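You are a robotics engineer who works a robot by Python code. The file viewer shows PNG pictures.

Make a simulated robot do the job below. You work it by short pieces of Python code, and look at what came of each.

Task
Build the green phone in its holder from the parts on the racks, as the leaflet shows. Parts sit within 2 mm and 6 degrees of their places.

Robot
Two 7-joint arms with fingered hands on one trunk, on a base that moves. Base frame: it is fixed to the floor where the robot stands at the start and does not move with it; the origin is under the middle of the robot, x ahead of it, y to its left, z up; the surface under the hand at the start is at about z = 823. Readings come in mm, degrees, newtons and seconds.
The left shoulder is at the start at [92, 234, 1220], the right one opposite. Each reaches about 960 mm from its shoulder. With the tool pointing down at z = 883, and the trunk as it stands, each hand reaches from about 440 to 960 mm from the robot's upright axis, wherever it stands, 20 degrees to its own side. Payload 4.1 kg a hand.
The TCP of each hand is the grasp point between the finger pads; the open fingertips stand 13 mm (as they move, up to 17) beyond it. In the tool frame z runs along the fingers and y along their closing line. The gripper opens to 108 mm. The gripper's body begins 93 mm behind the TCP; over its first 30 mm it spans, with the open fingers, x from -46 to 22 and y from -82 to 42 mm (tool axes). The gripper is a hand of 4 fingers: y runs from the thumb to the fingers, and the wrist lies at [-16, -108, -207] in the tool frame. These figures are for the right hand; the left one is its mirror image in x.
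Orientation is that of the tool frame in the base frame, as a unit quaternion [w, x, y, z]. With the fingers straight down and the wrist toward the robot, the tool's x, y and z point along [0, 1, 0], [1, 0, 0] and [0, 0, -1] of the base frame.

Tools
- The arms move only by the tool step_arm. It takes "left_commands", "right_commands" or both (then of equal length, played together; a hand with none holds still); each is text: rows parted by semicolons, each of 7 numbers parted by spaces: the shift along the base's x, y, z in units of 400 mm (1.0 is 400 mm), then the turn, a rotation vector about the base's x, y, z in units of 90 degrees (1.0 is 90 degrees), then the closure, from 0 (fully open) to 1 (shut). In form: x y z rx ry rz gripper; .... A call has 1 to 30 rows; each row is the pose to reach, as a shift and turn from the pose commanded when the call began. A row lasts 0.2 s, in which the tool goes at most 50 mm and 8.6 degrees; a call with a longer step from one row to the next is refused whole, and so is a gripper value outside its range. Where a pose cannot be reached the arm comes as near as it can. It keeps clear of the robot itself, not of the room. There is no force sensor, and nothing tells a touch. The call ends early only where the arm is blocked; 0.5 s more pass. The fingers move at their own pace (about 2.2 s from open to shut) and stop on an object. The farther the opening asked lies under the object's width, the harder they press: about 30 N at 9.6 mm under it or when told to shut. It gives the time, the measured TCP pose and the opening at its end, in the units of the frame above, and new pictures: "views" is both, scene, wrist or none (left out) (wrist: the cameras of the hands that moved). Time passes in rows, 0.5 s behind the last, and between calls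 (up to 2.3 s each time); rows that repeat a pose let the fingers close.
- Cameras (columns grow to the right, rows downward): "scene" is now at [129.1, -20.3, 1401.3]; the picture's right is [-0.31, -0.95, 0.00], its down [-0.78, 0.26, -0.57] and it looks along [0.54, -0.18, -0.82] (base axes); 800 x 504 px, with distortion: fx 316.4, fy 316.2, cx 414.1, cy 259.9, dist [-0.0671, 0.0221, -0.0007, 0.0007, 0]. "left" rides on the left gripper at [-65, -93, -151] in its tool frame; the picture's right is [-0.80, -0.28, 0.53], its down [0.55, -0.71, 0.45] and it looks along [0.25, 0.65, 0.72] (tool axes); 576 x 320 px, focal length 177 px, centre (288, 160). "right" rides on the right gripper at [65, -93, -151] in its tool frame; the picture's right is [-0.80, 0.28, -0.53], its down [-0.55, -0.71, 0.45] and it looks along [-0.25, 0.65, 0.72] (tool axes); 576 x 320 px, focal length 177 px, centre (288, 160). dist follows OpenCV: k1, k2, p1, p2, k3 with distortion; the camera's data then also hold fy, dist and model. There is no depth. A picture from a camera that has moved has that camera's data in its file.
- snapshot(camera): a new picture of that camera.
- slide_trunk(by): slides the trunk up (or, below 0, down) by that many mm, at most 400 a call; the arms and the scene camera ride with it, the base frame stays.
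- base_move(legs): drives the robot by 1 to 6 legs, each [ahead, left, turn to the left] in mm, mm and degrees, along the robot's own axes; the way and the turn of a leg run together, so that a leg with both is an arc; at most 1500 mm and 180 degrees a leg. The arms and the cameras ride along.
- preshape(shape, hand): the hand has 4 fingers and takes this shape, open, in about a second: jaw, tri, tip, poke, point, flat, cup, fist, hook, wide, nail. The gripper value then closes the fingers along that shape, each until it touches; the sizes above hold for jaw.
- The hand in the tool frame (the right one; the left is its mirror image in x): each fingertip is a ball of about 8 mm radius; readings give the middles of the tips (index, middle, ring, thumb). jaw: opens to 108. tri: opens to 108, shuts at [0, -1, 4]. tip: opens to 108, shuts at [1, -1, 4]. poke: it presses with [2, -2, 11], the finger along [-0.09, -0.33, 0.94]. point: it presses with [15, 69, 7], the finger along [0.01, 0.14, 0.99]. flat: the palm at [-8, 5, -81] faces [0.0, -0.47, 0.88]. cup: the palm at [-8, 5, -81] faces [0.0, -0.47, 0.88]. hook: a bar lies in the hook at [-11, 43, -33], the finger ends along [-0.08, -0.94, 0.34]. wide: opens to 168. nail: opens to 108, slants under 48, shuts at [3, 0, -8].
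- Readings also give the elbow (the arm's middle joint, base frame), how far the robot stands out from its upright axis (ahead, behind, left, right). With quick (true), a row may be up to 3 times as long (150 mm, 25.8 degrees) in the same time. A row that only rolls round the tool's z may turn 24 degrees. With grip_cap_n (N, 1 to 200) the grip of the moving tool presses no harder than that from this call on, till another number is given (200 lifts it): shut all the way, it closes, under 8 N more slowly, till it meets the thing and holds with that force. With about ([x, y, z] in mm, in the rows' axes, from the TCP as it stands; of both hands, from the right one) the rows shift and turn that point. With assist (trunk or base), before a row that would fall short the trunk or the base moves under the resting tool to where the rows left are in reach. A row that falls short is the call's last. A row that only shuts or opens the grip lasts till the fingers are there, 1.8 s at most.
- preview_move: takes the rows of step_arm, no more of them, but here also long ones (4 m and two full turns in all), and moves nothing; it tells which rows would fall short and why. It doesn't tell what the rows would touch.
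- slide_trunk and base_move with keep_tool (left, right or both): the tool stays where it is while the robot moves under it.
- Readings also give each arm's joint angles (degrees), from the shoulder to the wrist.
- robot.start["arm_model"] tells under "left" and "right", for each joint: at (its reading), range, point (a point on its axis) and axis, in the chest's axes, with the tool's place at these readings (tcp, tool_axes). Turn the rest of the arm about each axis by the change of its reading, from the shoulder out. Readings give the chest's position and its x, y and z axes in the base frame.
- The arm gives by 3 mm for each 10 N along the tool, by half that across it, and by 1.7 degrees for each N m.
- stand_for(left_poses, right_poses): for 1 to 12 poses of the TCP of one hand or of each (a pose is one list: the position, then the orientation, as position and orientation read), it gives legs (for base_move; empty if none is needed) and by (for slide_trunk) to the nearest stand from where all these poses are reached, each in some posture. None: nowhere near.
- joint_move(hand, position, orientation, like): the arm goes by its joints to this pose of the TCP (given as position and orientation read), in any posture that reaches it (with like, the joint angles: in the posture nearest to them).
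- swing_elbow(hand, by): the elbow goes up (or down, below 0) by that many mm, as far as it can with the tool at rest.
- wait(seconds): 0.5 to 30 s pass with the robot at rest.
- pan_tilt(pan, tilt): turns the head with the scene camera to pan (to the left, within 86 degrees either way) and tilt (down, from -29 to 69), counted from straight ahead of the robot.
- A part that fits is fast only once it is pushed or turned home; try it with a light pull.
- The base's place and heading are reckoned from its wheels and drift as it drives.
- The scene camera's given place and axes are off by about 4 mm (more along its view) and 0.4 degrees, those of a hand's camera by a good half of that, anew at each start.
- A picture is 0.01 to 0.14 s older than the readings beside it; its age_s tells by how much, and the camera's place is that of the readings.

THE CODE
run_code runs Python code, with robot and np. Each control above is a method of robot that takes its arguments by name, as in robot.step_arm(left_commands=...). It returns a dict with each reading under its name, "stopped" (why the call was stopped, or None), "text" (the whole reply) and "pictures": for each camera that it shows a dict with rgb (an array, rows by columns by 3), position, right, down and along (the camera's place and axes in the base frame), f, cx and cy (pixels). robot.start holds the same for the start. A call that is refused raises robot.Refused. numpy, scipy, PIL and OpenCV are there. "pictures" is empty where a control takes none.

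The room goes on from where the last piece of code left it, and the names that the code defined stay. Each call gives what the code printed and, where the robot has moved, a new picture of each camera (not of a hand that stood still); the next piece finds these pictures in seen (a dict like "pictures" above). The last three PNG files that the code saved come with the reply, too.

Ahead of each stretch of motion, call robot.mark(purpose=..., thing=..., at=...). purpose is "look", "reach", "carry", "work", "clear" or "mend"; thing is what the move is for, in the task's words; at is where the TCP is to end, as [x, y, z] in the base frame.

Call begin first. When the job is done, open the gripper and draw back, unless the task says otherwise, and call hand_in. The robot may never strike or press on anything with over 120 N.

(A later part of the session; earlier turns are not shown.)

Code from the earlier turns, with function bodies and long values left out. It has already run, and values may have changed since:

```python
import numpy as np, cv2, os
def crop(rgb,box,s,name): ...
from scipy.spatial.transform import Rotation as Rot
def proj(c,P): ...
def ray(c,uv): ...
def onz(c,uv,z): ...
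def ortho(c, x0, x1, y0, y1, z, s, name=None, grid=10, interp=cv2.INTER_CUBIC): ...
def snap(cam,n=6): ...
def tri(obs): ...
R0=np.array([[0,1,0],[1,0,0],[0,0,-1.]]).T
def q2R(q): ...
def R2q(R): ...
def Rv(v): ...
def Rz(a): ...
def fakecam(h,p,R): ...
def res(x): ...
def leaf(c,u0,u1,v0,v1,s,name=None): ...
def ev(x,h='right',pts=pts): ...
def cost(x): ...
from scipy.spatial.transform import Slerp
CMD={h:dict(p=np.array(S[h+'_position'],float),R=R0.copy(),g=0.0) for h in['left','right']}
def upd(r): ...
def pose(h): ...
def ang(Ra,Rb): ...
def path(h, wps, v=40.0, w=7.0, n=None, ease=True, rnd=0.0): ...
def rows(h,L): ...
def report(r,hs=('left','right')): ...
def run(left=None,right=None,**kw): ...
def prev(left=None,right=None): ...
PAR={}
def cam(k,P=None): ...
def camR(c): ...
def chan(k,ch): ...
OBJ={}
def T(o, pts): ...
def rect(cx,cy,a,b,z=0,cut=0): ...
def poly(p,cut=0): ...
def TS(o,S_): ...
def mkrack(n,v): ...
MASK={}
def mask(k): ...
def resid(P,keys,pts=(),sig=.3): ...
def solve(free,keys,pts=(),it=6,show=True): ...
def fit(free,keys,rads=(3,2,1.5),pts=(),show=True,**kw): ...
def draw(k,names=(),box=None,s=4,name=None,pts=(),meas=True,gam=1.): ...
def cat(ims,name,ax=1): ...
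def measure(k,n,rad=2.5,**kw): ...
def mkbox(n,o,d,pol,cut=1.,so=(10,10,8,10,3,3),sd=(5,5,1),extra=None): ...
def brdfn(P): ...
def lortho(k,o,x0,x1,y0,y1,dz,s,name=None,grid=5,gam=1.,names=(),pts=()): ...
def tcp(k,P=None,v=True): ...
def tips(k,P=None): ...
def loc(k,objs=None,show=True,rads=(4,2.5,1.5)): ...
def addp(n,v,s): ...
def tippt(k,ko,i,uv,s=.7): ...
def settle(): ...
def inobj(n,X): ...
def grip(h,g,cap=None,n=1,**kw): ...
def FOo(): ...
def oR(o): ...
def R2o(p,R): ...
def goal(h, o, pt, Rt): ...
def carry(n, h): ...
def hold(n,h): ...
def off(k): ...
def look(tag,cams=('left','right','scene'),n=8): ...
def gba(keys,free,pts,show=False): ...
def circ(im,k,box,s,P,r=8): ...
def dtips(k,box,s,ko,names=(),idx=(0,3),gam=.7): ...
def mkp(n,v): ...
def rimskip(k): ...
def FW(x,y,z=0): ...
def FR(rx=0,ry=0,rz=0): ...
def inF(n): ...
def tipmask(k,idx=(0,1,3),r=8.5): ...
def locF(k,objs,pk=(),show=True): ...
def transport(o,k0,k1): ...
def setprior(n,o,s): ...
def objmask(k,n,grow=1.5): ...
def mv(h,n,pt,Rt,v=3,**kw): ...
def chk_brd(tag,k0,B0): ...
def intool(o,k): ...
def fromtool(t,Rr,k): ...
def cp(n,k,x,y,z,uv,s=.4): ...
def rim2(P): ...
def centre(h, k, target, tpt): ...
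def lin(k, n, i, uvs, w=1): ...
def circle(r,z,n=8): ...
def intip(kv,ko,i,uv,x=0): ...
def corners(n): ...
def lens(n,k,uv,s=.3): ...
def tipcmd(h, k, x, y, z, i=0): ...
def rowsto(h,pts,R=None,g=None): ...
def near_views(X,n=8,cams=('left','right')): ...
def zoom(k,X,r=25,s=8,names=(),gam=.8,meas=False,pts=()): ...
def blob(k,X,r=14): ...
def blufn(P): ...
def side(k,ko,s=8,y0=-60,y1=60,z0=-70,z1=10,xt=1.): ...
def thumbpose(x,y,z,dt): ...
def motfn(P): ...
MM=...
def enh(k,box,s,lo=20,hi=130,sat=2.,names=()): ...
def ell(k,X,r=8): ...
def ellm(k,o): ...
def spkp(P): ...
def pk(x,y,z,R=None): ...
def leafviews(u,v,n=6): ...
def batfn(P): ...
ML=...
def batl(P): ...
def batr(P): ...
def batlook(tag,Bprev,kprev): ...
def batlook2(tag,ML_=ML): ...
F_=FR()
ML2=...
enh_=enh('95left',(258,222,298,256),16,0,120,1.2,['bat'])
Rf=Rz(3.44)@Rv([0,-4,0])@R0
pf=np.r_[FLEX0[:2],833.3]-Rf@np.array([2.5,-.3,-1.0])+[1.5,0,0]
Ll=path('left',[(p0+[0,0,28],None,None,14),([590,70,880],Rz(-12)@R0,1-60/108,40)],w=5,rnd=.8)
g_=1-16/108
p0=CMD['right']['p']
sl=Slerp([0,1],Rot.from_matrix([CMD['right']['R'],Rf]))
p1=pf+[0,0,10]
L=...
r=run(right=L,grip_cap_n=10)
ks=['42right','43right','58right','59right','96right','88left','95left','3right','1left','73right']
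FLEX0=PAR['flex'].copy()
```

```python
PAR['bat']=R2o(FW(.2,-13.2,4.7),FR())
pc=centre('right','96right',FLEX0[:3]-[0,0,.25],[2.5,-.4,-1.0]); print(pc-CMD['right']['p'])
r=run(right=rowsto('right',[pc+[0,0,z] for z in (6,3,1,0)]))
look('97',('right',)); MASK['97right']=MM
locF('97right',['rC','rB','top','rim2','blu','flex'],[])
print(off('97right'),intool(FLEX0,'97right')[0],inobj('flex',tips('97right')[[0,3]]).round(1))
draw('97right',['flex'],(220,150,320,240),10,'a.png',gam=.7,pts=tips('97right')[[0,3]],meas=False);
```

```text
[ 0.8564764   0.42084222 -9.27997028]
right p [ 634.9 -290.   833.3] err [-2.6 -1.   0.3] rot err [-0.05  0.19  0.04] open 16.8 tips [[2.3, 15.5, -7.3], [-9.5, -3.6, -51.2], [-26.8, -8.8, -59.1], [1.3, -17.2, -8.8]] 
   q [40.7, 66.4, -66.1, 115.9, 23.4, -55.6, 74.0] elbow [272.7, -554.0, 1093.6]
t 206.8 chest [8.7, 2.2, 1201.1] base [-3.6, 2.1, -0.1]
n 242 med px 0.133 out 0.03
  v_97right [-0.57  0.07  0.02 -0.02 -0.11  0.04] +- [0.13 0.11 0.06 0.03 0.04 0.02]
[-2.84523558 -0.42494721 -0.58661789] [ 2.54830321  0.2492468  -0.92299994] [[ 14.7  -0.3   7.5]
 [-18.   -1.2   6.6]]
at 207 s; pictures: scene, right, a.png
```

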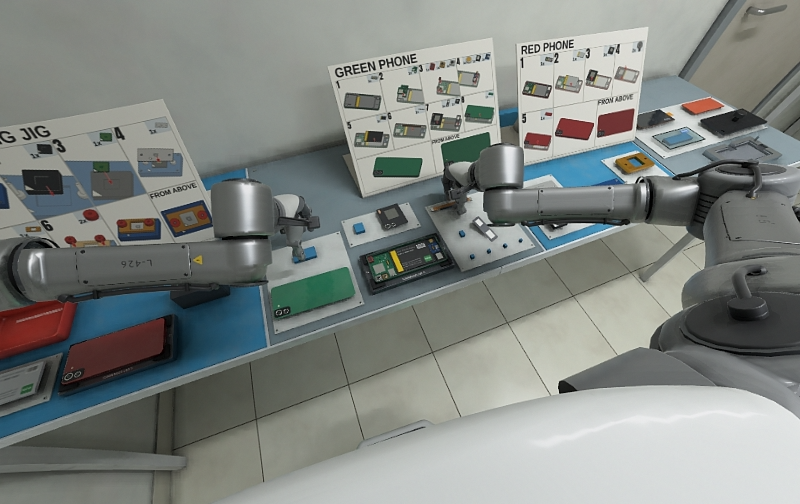

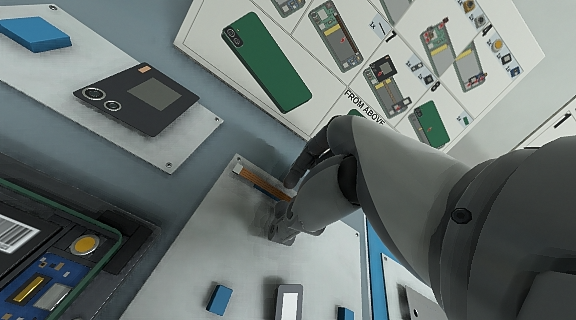

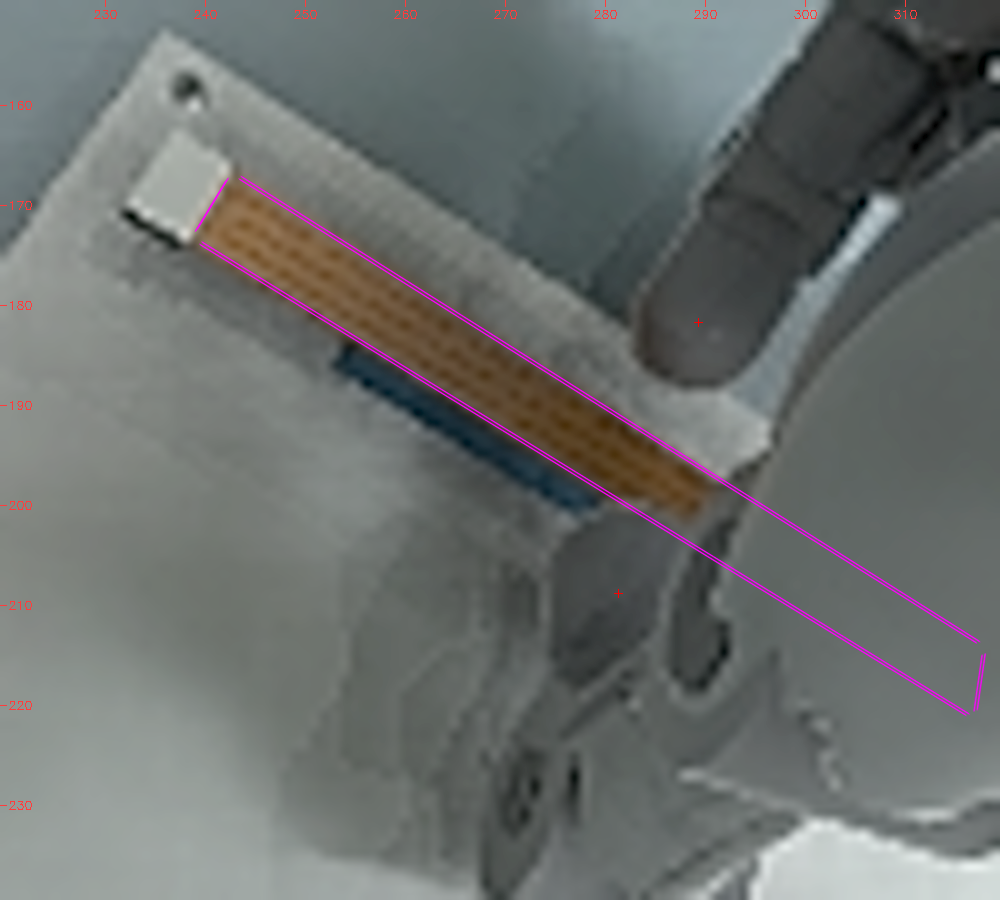

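```python
r=grip('right',1.0,5)
MF=[[(272,204),(277,195),(281,189),(282,178),(290,165),(305,140),(330,112),(365,114),(470,165),(576,140),(576,320),(425,320),(420,280),(365,212),(325,240),(290,250),(267,245),(268,220)]]
look('98',('right',)); MASK['98right']=MF
locF('98right',['rC','rB','top','rim2','blu'],[])
setprior('flex',FLEX0,[2,.7,.2,3,.5,3]); fit(['flex'],[('98right','flex')],rads=(2,1.2),thr=3,chunk=5); F98=PAR['flex'].copy()
print(off('98right'),intool(F98,'98right')[0],inobj('flex',tips('98right')[[0,3]]).round(1))
draw('98right',['flex'],(220,150,320,240),10,'a.png',gam=.7,pts=tips('98right')[[0,3]]);
```

```text
right p [ 635.  -290.1  834.2] err [-2.5 -1.1  1.2] rot err [-0.04  0.03  0.04] open 0.0 tips [[2.8, 7.4, -7.6], [-9.2, -4.1, -55.7], [-26.5, -7.6, -64.1], [1.6, -9.8, -8.8]] 
   q [40.8, 66.4, -66.0, 116.0, 23.5, -55.6, 74.0] elbow [274.2, -554.7, 1097.4]
t 208.3 chest [8.4, 2.3, 1201.2] base [-3.6, 2.1, -0.1]
n 228 med px 0.131 out 0.03
  v_98right [-0.42 -0.4  -0.41 -0.02 -0.12 -0.15] +- [0.13 0.11 0.06 0.03 0.04 0.02]
n 17 med px 0.033 out 0.0
  flex [ 633.86 -287.04  833.39    3.12    0.03   -0.53] +- [0.27 0.27 0.2  0.55 0.5  1.58]
[-3.17436832 -0.42759893  0.2485007 ] [ 2.42930292 -0.31114685 -0.12094862] [[  7.2   0.4   8. ]
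 [-10.   -0.9   8.1]]
at 208 s; pictures: scene, right, a.png
```

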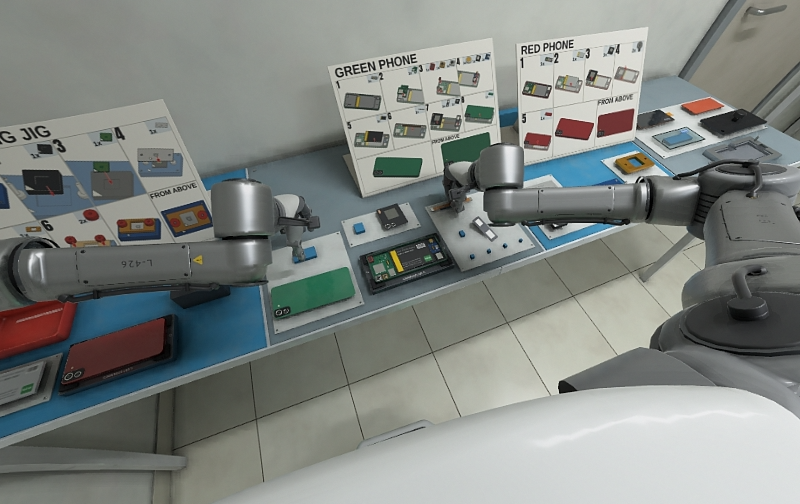

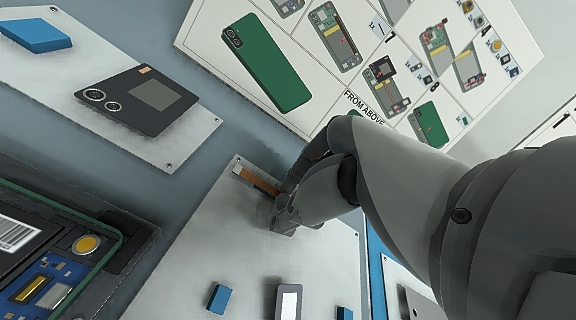

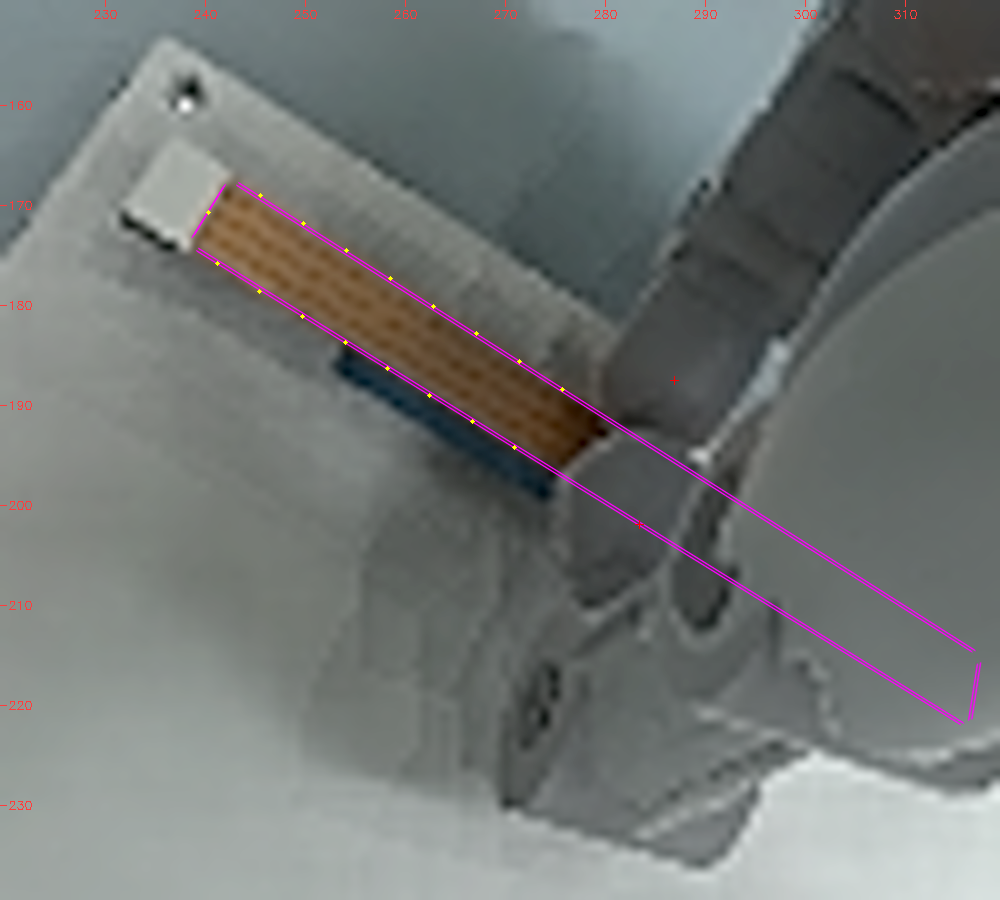

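```python
ZF=5.5
pg,Rg=goal('right',F98,FW(6.2,-11.95,ZF),FR()); print(pg)
robot.mark(purpose='carry',thing='flex cable',at=[round(float(x),1) for x in pg])
p0=CMD['right']['p']
r=run(right=rowsto('right',[p0+[0,0,z] for z in (3,8,15,21)]))
look('99',('right',)); MASK['99right']=MF
locF('99right',['rC','rB','top','rim2','blu'],[])
setprior('flex',transport(F98,'98right','99right'),[1,.7,.5,3,4,4]); print(PAR['flex'].round(2)); im0=draw('99right',['flex'],(220,150,320,240),7,gam=.7)
fit(['flex'],[('99right','flex')],rads=(3,2,1.2),thr=3,chunk=5); F99=PAR['flex'].copy()
print(off('99right'),intool(F99,'99right')[0],inobj('flex',tips('99right')[[0,3]]).round(1))
cat([im0,draw('99right',['flex'],(220,150,320,240),7,gam=.7,pts=tips('99right')[[0,3]])],'a.png');
```

```text
[ 514.99785339 -142.20267086  842.90540124]
right p [ 634.3 -290.3  854.5] err [-3.2 -1.3  0.5] rot err [-0.04  0.03  0.04] open 0.0 tips [[2.3, 6.7, -7.1], [-9.3, -2.5, -60.9], [-27.7, -6.1, -68.9], [2.7, -8.1, -9.0]] 
   q [42.2, 67.8, -65.3, 117.9, 25.9, -56.9, 73.4] elbow [272.4, -557.5, 1109.5]
t 209.5 chest [8.6, 2.2, 1201.1] base [-3.6, 2.1, -0.1]
n 219 med px 0.123 out 0.01
  v_99right [-0.06  0.31  0.5  -0.09 -0.15 -0.1 ] +- [0.15 0.13 0.08 0.04 0.04 0.02]
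[ 634.33 -287.22  853.25    3.15    0.04   -0.54]
n 17 med px 0.048 out 0.0
  flex [ 634.18 -287.04  853.25    6.02   -2.42   -3.26] +- [0.38 0.29 0.47 1.8  2.86 2.1 ]
[-2.70241221 -0.61409513 -0.89491838] [ 2.62382539 -0.45191049 -0.13297513] [[ 7.  -0.9  7. ]
 [-7.8  0.1  8.8]]
at 210 s; pictures: scene, right, a.png
```

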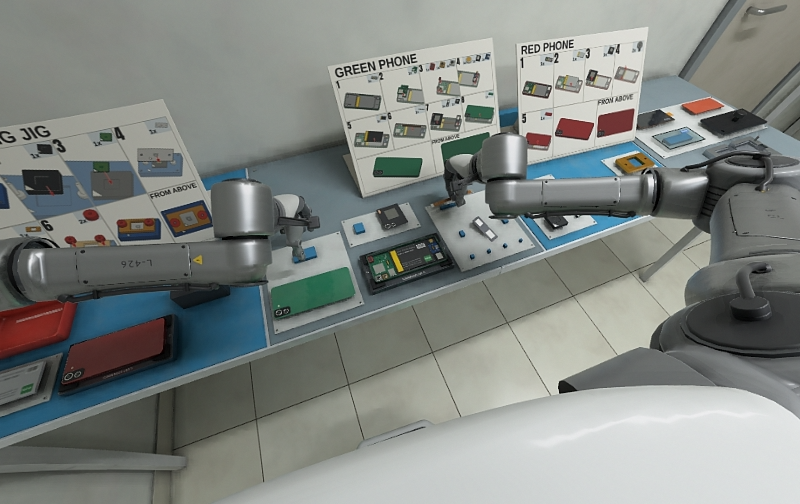

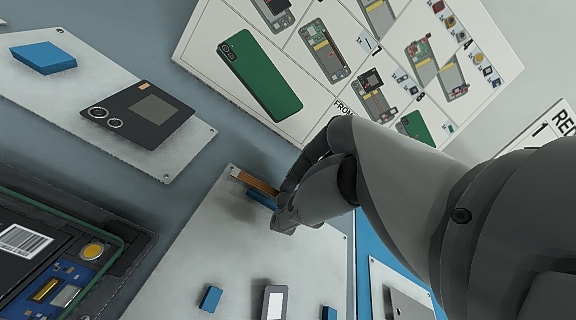

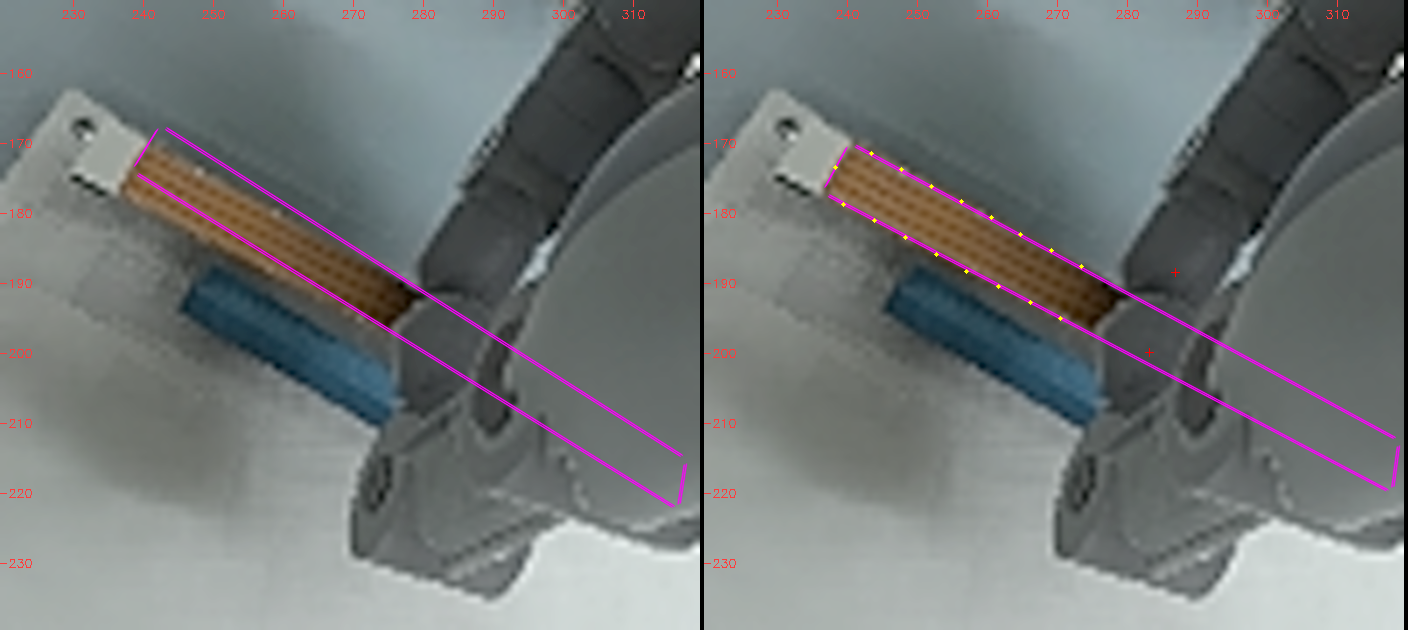

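```python
p0=CMD['right']['p']
L=path('right',[(p0+[-12,14,13],None,1.,22),(pg+[8,-10,24],Rg,1.,36),(pg+[0,0,9],Rg,1.,10)],w=5,rnd=.7)
r=run(right=L)
look('100'); MASK['100right']=MF; MASK['100left']=ML
cat([draw('100right',[],(200,130,340,260),6,gam=.6),draw('100left',[],(446,20,576,190),5,gam=.6)],'a.png');
```

```text
right p [ 512.3 -140.2  852.9] err [-2.7  2.   1. ] rot err [-0.18  0.15  0.14] open 0.0 tips [[3.6, 5.9, -8.5], [-9.3, -2.5, -60.9], [-27.7, -6.1, -68.9], [2.7, -8.1, -9.0]] 
   q [41.1, 52.6, -73.1, 136.7, 11.8, -87.0, 86.8] elbow [309.3, -498.1, 1033.2]
t 211.6 chest [7.3, 3.1, 1201.1] base [-3.6, 2.1, -0.1]
at 212 s; pictures: scene, right, a.png
```

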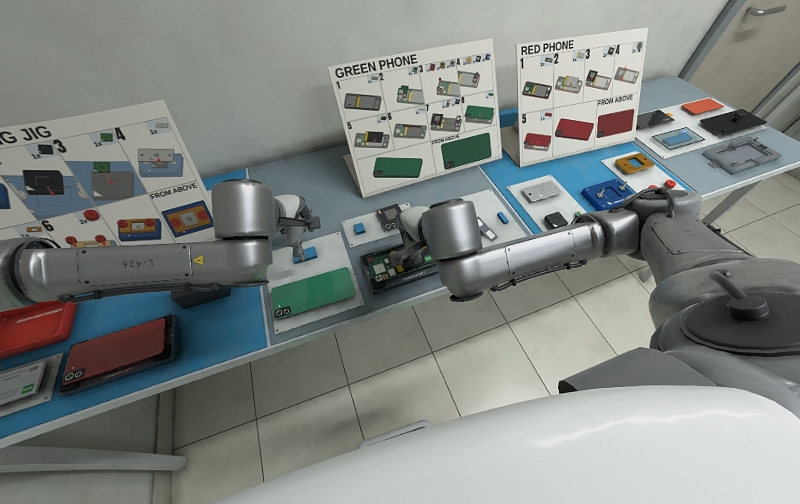

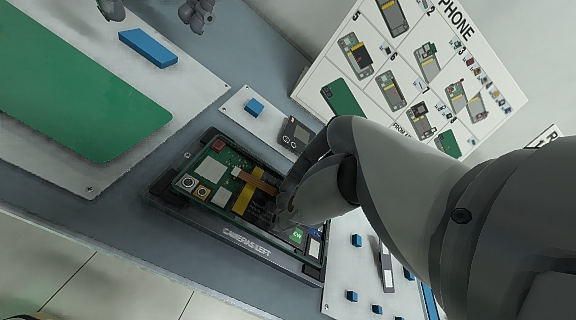

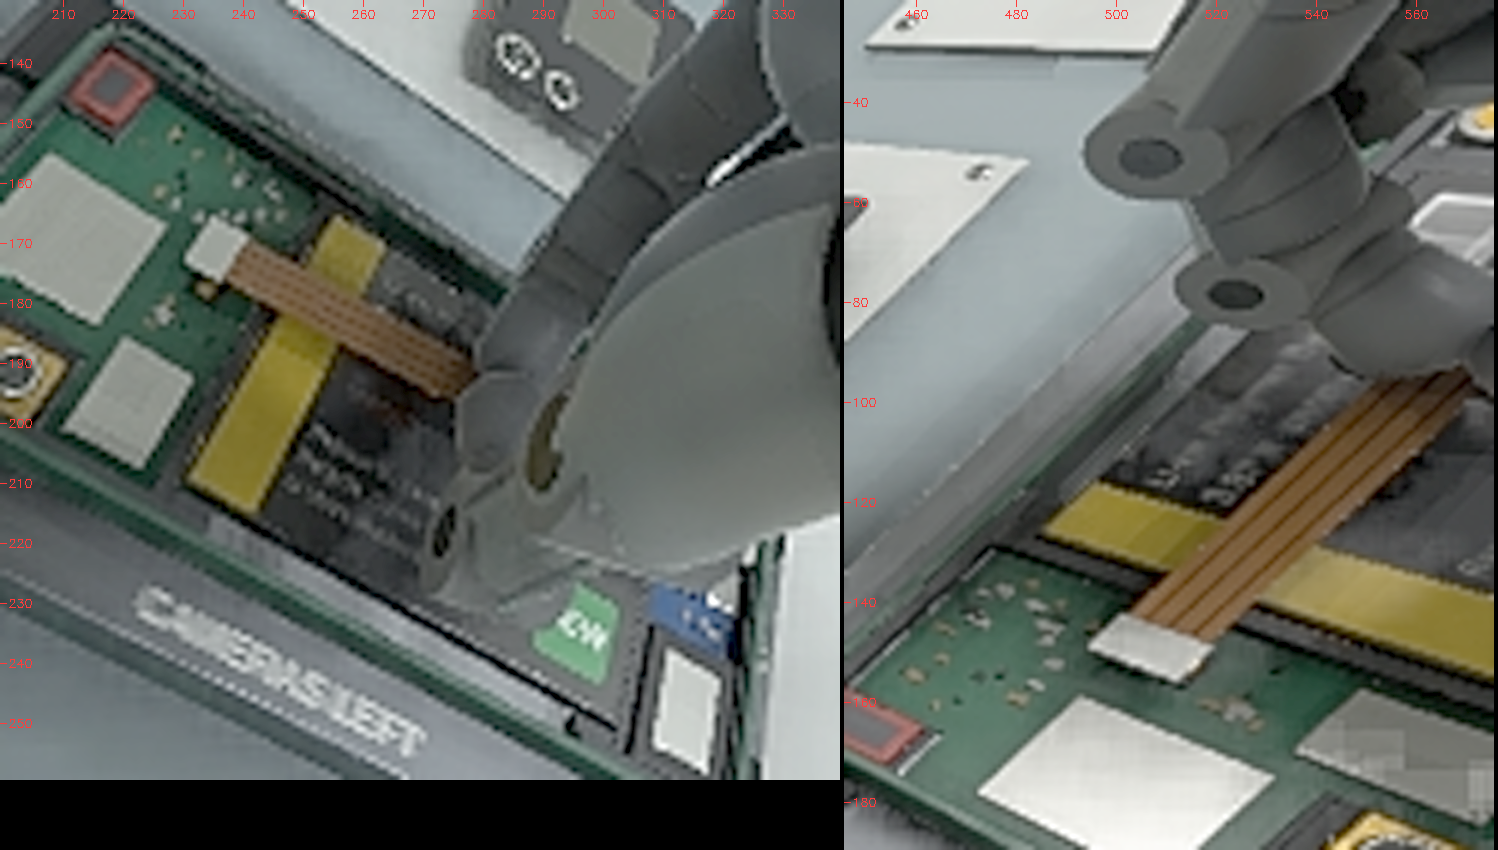

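```python
def flexlook(tag,Fp,kp,new=True):
    kl,kr=tag+'left',tag+'right'
    if new: look(tag,('left','right'))
    MLR=[[(492,45),(515,0),(576,0),(576,108),(545,104),(530,88),(510,84)]]
    PAR['flex']=transport(Fp,kp,kr)
    MASK[kr]=MF+objmask(kr,'flex',5); locF(kr,['rC','rA','top','rim2','shl','spkp'],[],show=False)
    MASK[kl]=ML+MLR+objmask(kl,'flex',8); locF(kl,['rA','rB','top','rim2','shl'],[],show=False)
    MASK[kr]=MF; MASK[kl]=ML+MLR
    setprior('flex',transport(Fp,kp,kr),[1,1,1,3,5,8]); print('transport',inF('flex'))
    fit(['flex'],[(kr,'flexe')],rads=(3,1.5),thr=3,chunk=5,show=False)
    fit(['flex'],[(kr,'flexe'),(kl,'flexe')],rads=(5,2,1.2),thr=3,chunk=5)
    print(inF('flex'),'ends',inobj('frm',T(PAR['flex'],[[0,53.2,0],[0,-53.2,0]])).round(2).tolist(),off(kr),intool(PAR['flex'],kr)[0],inobj('frm',tips(kr)[[0,3]]).round(1).tolist())
    cat([draw(kr,['flexe'],(215,150,305,220),8,gam=.6),draw(kl,['flexe'],(480,80,576,170),8,gam=.6)],'a.png')
    return PAR['flex'].copy()
OBJ['flexe']=(lambda P:TS(P['flex'],rect(0,0,*P['flexd'][:2],0,.8)),[('r',1)]*4)
F100=flexlook('100',F99,'99right',False)
# socket on the main board
OBJ['sock']=(lambda P:TS(P['frm'],rect(*P['brdc'][:4],P['brdc'][4],.3)),[('y',1)]*4); setprior('brdc',PAR['brdc'],[1,1,1,1,1])
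fit(['brdc'],[(k,'sock') for k in ['96left','84right','83right','82right','81right','79right']],rads=(1.5,1.2),thr=3,chunk=4)
print(inobj('frm',T(PAR['blu'],[*PAR['blux'][:2],PAR['blux'][4]])))
```

```text
transport [ 6.67 -9.35 13.51  2.99 -2.68 -2.52]
n 36 med px 0.253 out 0.0
  flex [ 512.16 -137.52  851.31    3.78   -6.54   -7.87] +- [0.15 0.17 0.41 0.28 0.73 2.18]
[ 7.17 -9.3  13.55  0.44 -6.54 -7.87] ends [[7.18, 43.56, 7.52], [7.15, -62.16, 19.59]] [-2.70068894  2.02247916 -0.73293309] [ 2.65949665  0.04612194 -0.14562562] [[12.5, -8.3, 22.2], [-1.5, -9.3, 21.9]]
n 40 med px 0.065 out 0.0
  brdc [ 5.95 40.86  8.86  2.87  2.11] +- [0.09 0.05 0.16 0.1  0.11]
[[  6.36517014 -65.22916297   1.8595867 ]]
at 212 s; pictures: a.png
```

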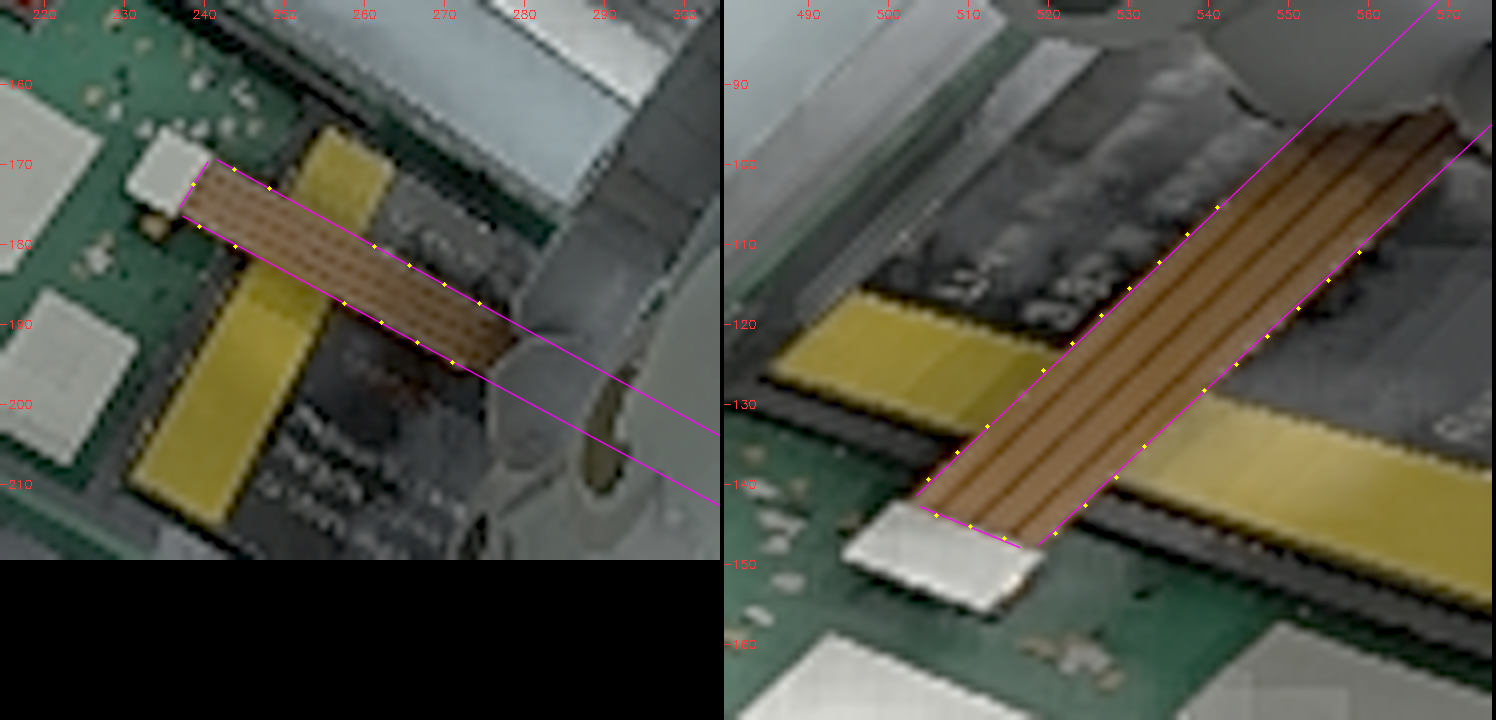

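```python
o=R2o(F100[:3],FR(-5,0,.44))
pg,Rg=goal('right',o,FW(6.1,-12.1,6.3),FR())
p0=CMD['right']['p']; sl=Slerp([0,1],Rot.from_matrix([CMD['right']['R'],Rg]))
r=run(right=[(pg+[0,0,z]+(p0-pg)*[f,f,0],sl(1-f).as_matrix(),1.) for z,f in ((6,.45),(3.5,.05),(1.3,0),(0,0))])
F101=flexlook('101',F100,'100right')
```

```text
right p [ 512.5 -144.7  843.8] err [-1.6  0.3 -0.6] rot err [ 0.04 -0.13  0.  ] open 0.0 tips [[3.9, 4.7, -8.0], [-9.3, -2.5, -60.9], [-27.7, -6.1, -68.9], [2.7, -8.1, -9.0]] 
   q [38.1, 55.2, -71.8, 136.1, 10.4, -79.9, 89.1] elbow [291.3, -514.5, 1031.5]
t 212.7 chest [7.3, 3.0, 1200.6] base [-3.6, 2.1, -0.1]
transport [  6.95 -12.8    6.21  -0.49  -1.22  -8.05]
n 33 med px 0.213 out 0.0
  flex [ 512.21 -140.78  843.92    2.81   -0.72   -7.09] +- [0.15 0.2  0.41 0.26 0.7  2.23]
[  7.03 -12.56   6.16  -0.53  -0.72  -7.09] ends [[7.56, 40.64, 5.5], [6.49, -65.75, 6.83]] [-1.81959906  1.36652338 -0.84233105] [ 2.90670969  0.12126151 -0.07707311] [[11.1, -12.3, 14.4], [-1.7, -13.5, 14.5]]
at 213 s; pictures: scene, right, a.png
```

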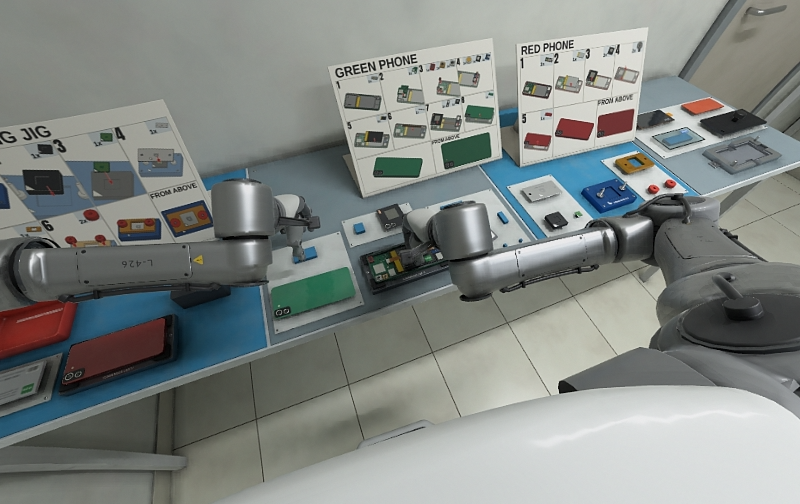

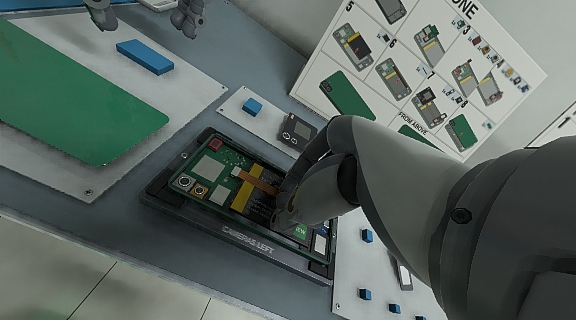

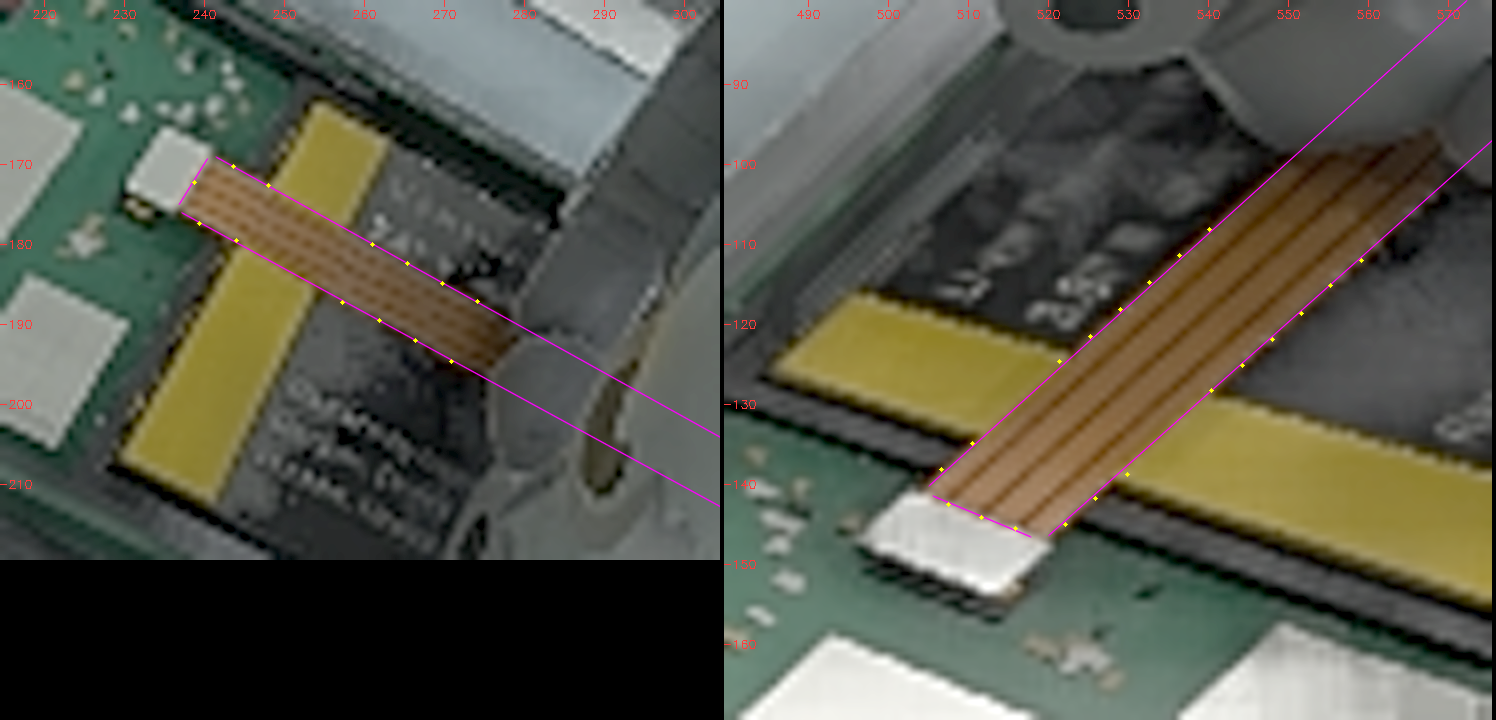

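```python
o=R2o(F101[:3],FR(0,0,-.53))
pg,Rg=goal('right',o,FW(6.15,-12.2,5.4),FR(0,0,.15))
r=run(right=[(pg+[0,0,.6],Rg,1.),(pg,Rg,1.)])
robot.mark(purpose='clear',thing='flex cable',at=[round(float(x),1) for x in pg])
r=grip('right',1-14/108)
def flexlook2(tag,new=True,MF_=None):
    kl,kr=tag+'left',tag+'right'; MF_=MF_ or MF
    if new: look(tag,('left','right'))
    MLR=[[(485,45),(515,0),(576,0),(576,108),(540,106),(520,94),(500,88)]]
    o=R2o(FW(6.15,-12.2,5.1),FR()); PAR['flex']=o.copy()
    MASK[kr]=MF_+objmask(kr,'flex',5); locF(kr,['rC','rA','top','rim2','shl','spkp'],[],show=False)
    MASK[kl]=ML+MLR+objmask(kl,'flex',8); locF(kl,['rA','rB','top','rim2','shl'],[],show=False)
    MASK[kr]=MF_; MASK[kl]=ML+MLR
    setprior('flex',o,[2,1.5,1,3,1,2])
    fit(['flex'],[(kr,'flexe')],rads=(4,2),thr=3,chunk=5,show=False)
    fit(['flex'],[(kr,'flexe'),(kl,'flexe')],rads=(5,2,1.2),thr=3,chunk=5)
    print(inF('flex'),'ends',inobj('frm',T(PAR['flex'],[[0,53.2,0],[0,-53.2,0]])).round(2).tolist(),off(kr),intool(PAR['flex'],kr)[0],inobj('frm',tips(kr)[[0,3]]).round(1).tolist())
    cat([draw(kr,['flexe'],(215,150,305,220),8,gam=.6),draw(kl,['flexe'],(480,80,576,170),8,gam=.6)],'a.png')
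    return PAR['flex'].copy()
F102=flexlook2('102')
```

```text
right p [ 512.3 -144.4  843.7] err [-0.9  0.3  0. ] rot err [ 0.02  0.01 -0.03] open 0.0 tips [[3.9, 4.7, -8.0], [-9.3, -2.5, -60.9], [-27.7, -6.1, -68.9], [2.7, -8.1, -9.0]] 
   q [38.2, 55.3, -71.8, 136.1, 10.6, -79.4, 88.7] elbow [291.8, -514.5, 1033.3]
t 213.2 chest [7.2, 3.0, 1200.6] base [-3.6, 2.1, -0.1]
right p [ 512.  -144.3  844. ] err [-1.2  0.4  0.3] rot err [0.02 0.   0.06] open 14.3 tips [[1.4, 14.5, -7.0], [-8.7, -5.0, -52.3], [-26.9, -7.7, -60.2], [0.7, -15.6, -8.8]] 
   q [38.2, 55.4, -71.8, 136.1, 10.6, -79.2, 88.6] elbow [291.8, -514.5, 1033.3]
t 214.3 chest [7.2, 3.2, 1200.7] base [-3.6, 2.1, -0.1]
n 4 med px 0.28 out 0.0
  flex [ 511.93 -142.13  843.17   -2.88    0.45    0.96] +- [0.9  0.76 0.92 1.29 0.95 1.93]
[  6.66 -13.89   5.42  -6.23   0.45   0.96] ends [[12.43, 39.0, 5.84], [0.89, -66.77, 5.0]] [-1.45275236  1.37255463  0.15560881] [1.1544436  0.2008232  0.75688939] [[20.5, -14.3, 14.0], [-9.7, -15.3, 13.9]]
at 214 s; pictures: scene, right, a.png
```

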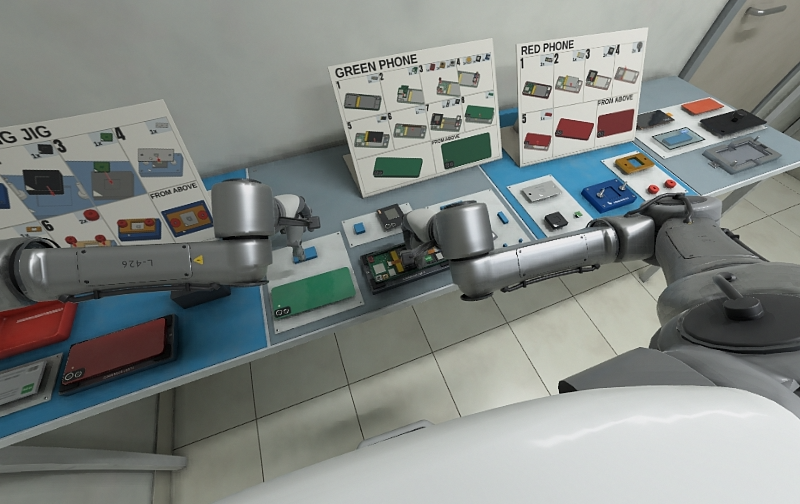

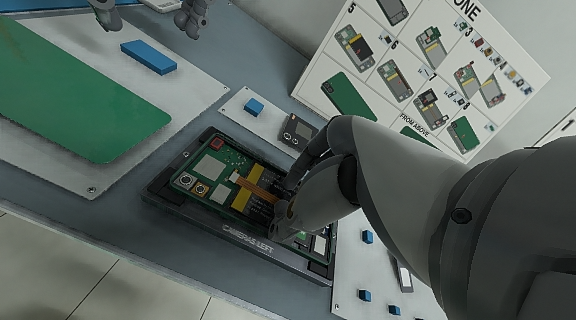

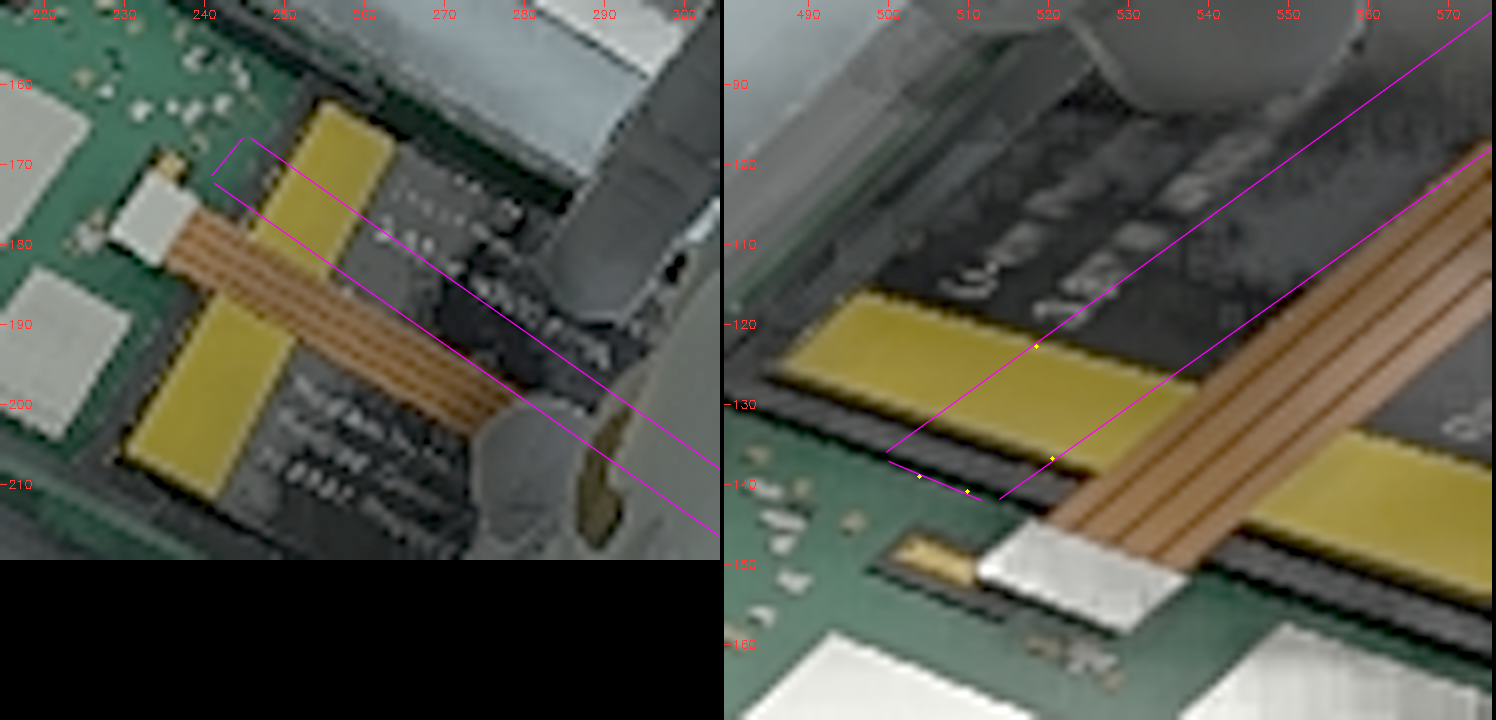

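```python
def flexfit(tag,o,sig=(2,1.5,1,3,1.5,10),MF_=None,boxes=((215,150,305,225),(490,80,576,170))):
    kl,kr=tag+'left',tag+'right'
    setprior('flex',o,sig)
    fit(['flex'],[(kr,'flexe')],rads=(3,2),thr=3,chunk=5,show=False)
    fit(['flex'],[(kr,'flexe'),(kl,'flexe')],rads=(4,2,1.2),thr=3,chunk=5)
    print(inF('flex'),'ends',inobj('frm',T(PAR['flex'],[[0,53.2,0],[0,-53.2,0]])).round(2).tolist(),off(kr),intool(PAR['flex'],kr)[0],inobj('frm',tips(kr)[[0,3]]).round(1).tolist())
    cat([draw(kr,['flexe'],boxes[0],8,gam=.6),draw(kl,['flexe'],boxes[1],8,gam=.6)],'a.png')
    return PAR['flex'].copy()
MASK['102right']=MM; MASK['102left']=ML+[[(485,45),(515,0),(576,0),(576,96),(540,96),(520,90),(500,88)]]
F102=flexfit('102',R2o(FW(-1.5,-12.2,5.6),FR()))
cat([enh('100left',(530,70,576,116),16,0,120,1.2),enh('102left',(515,60,576,116),13,0,120,1.2)],'b.png');
```

```text
n 34 med px 0.131 out 0.0
  flex [ 503.72 -142.57  843.06    2.23   -0.14   -5.52] +- [0.11 0.2  0.35 0.2  0.61 2.19]
[ -1.56 -13.84   5.3   -1.12  -0.14  -5.52] ends [[-0.52, 39.35, 5.18], [-2.61, -67.03, 5.43]] [-1.45275236  1.37255463  0.15560881] [ 1.27163023 -8.01129661  0.37632416] [[20.5, -14.3, 14.0], [-9.7, -15.3, 13.9]]
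at 214 s; pictures: a.png, b.png
```

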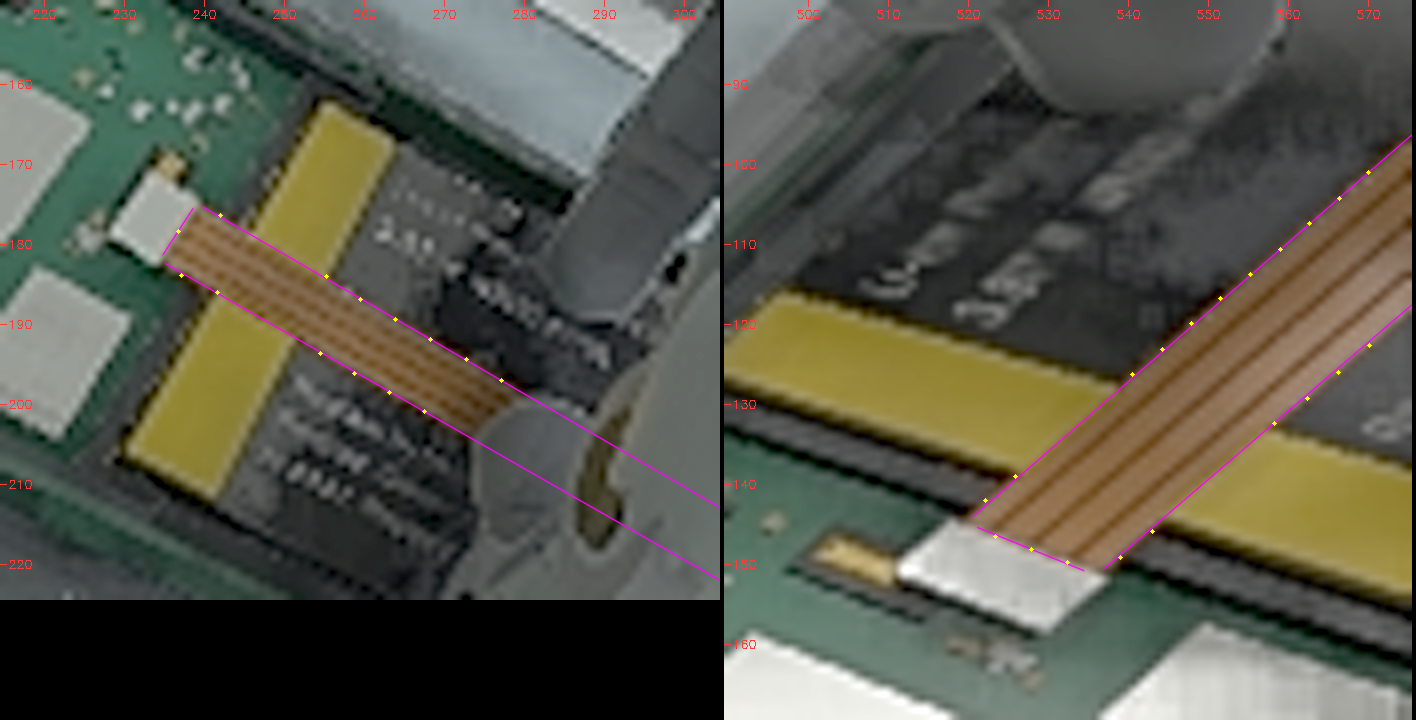

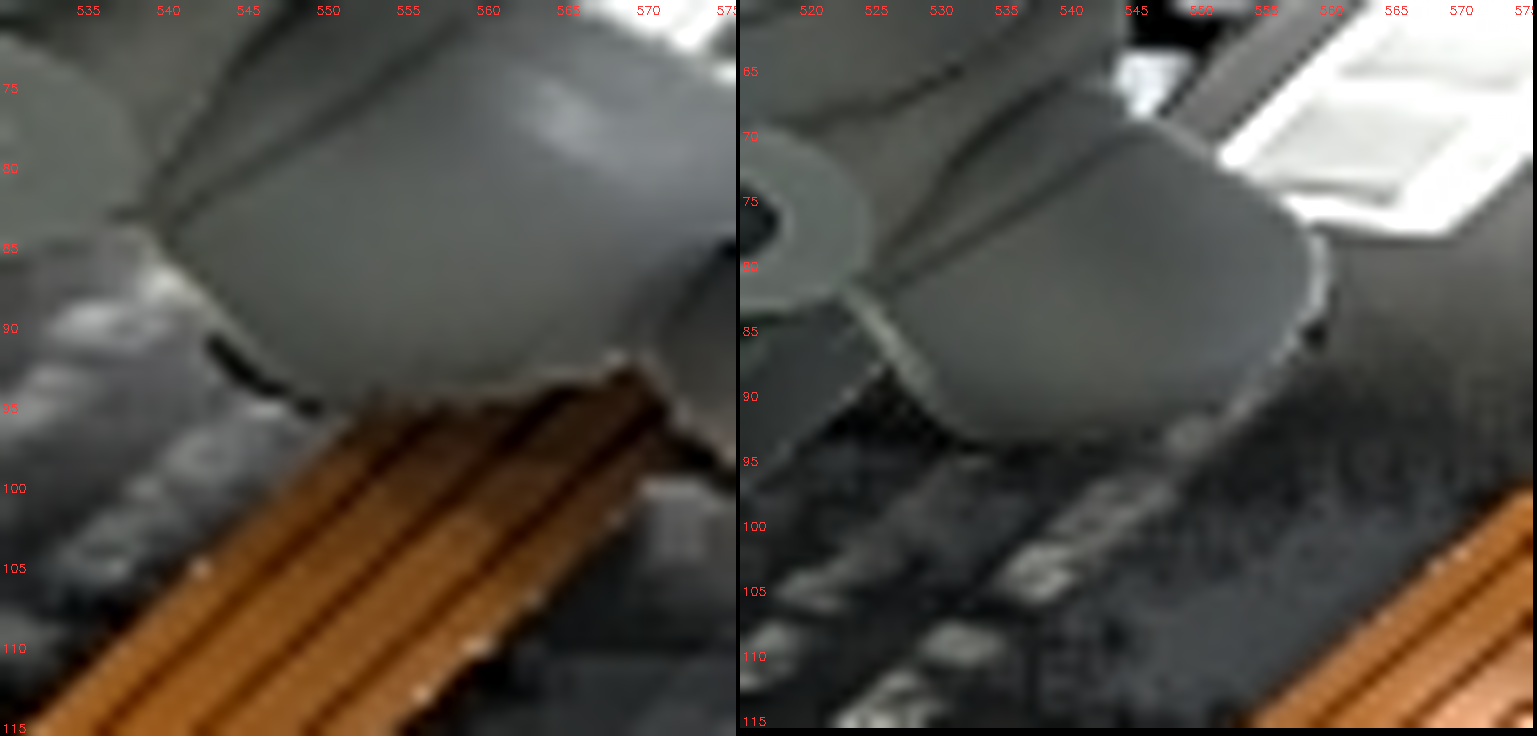

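```python
p0=CMD['right']['p'].copy(); R_=CMD['right']['R']; F_=FR()
d=np.array([7.6,1.75,0]); 
robot.mark(purpose='mend',thing='flex cable',at=[round(float(x),1) for x in p0+F_@d])
r=run(right=[(p0+F_@(d*t),Rz(1.1*t)@R_,CMD['right']['g']) for t in (.2,.45,.7,.9,1)])
def flexlook3(tag,o,MF_,MLR):
    kl,kr=tag+'left',tag+'right'; look(tag,('left','right')); PAR['flex']=o.copy()
    MASK[kr]=MF_+objmask(kr,'flex',6); locF(kr,['rC','rA','top','rim2','shl','spkp'],[],show=False)
    MASK[kl]=ML+MLR+objmask(kl,'flex',10); locF(kl,['rA','rB','top','rim2','shl'],[],show=False)
    MASK[kr]=MF_; MASK[kl]=ML+MLR
    return flexfit(tag,o)
MLR=[[(470,35),(500,0),(576,0),(576,108),(556,104),(545,92),(500,88)]]
F103=flexlook3('103',R2o(FW(6,-12.2,5.3),FR()),MM,MLR)
```

```text
right p [ 516.9 -144.9  844.6] err [-3.8 -2.4  0.9] rot err [0.05 0.36 0.11] open 16.0 tips [[2.2, 15.3, -7.8], [-9.7, -3.8, -51.5], [-26.9, -7.7, -60.2], [0.7, -15.6, -8.8]] 
   q [38.9, 55.3, -71.5, 135.1, 12.1, -77.9, 87.3] elbow [294.4, -510.9, 1037.4]
t 215.9 chest [7.5, 3.9, 1199.4] base [-3.6, 2.1, -0.1]
n 36 med px 0.197 out 0.0
  flex [ 509.95 -140.95  842.98    3.53    0.28   -6.66] +- [0.11 0.2  0.33 0.21 0.59 2.14]
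[  4.76 -12.59   5.22   0.18   0.28  -6.66] ends [[4.58, 40.61, 5.48], [4.94, -65.79, 4.96]] [-3.17805694  0.82711543 -0.38085846] [ 1.38220722 -7.48868427  0.00740234] [[27.1, -11.9, 14.3], [-3.8, -14.2, 13.5]]
at 216 s; pictures: scene, right, a.png
```

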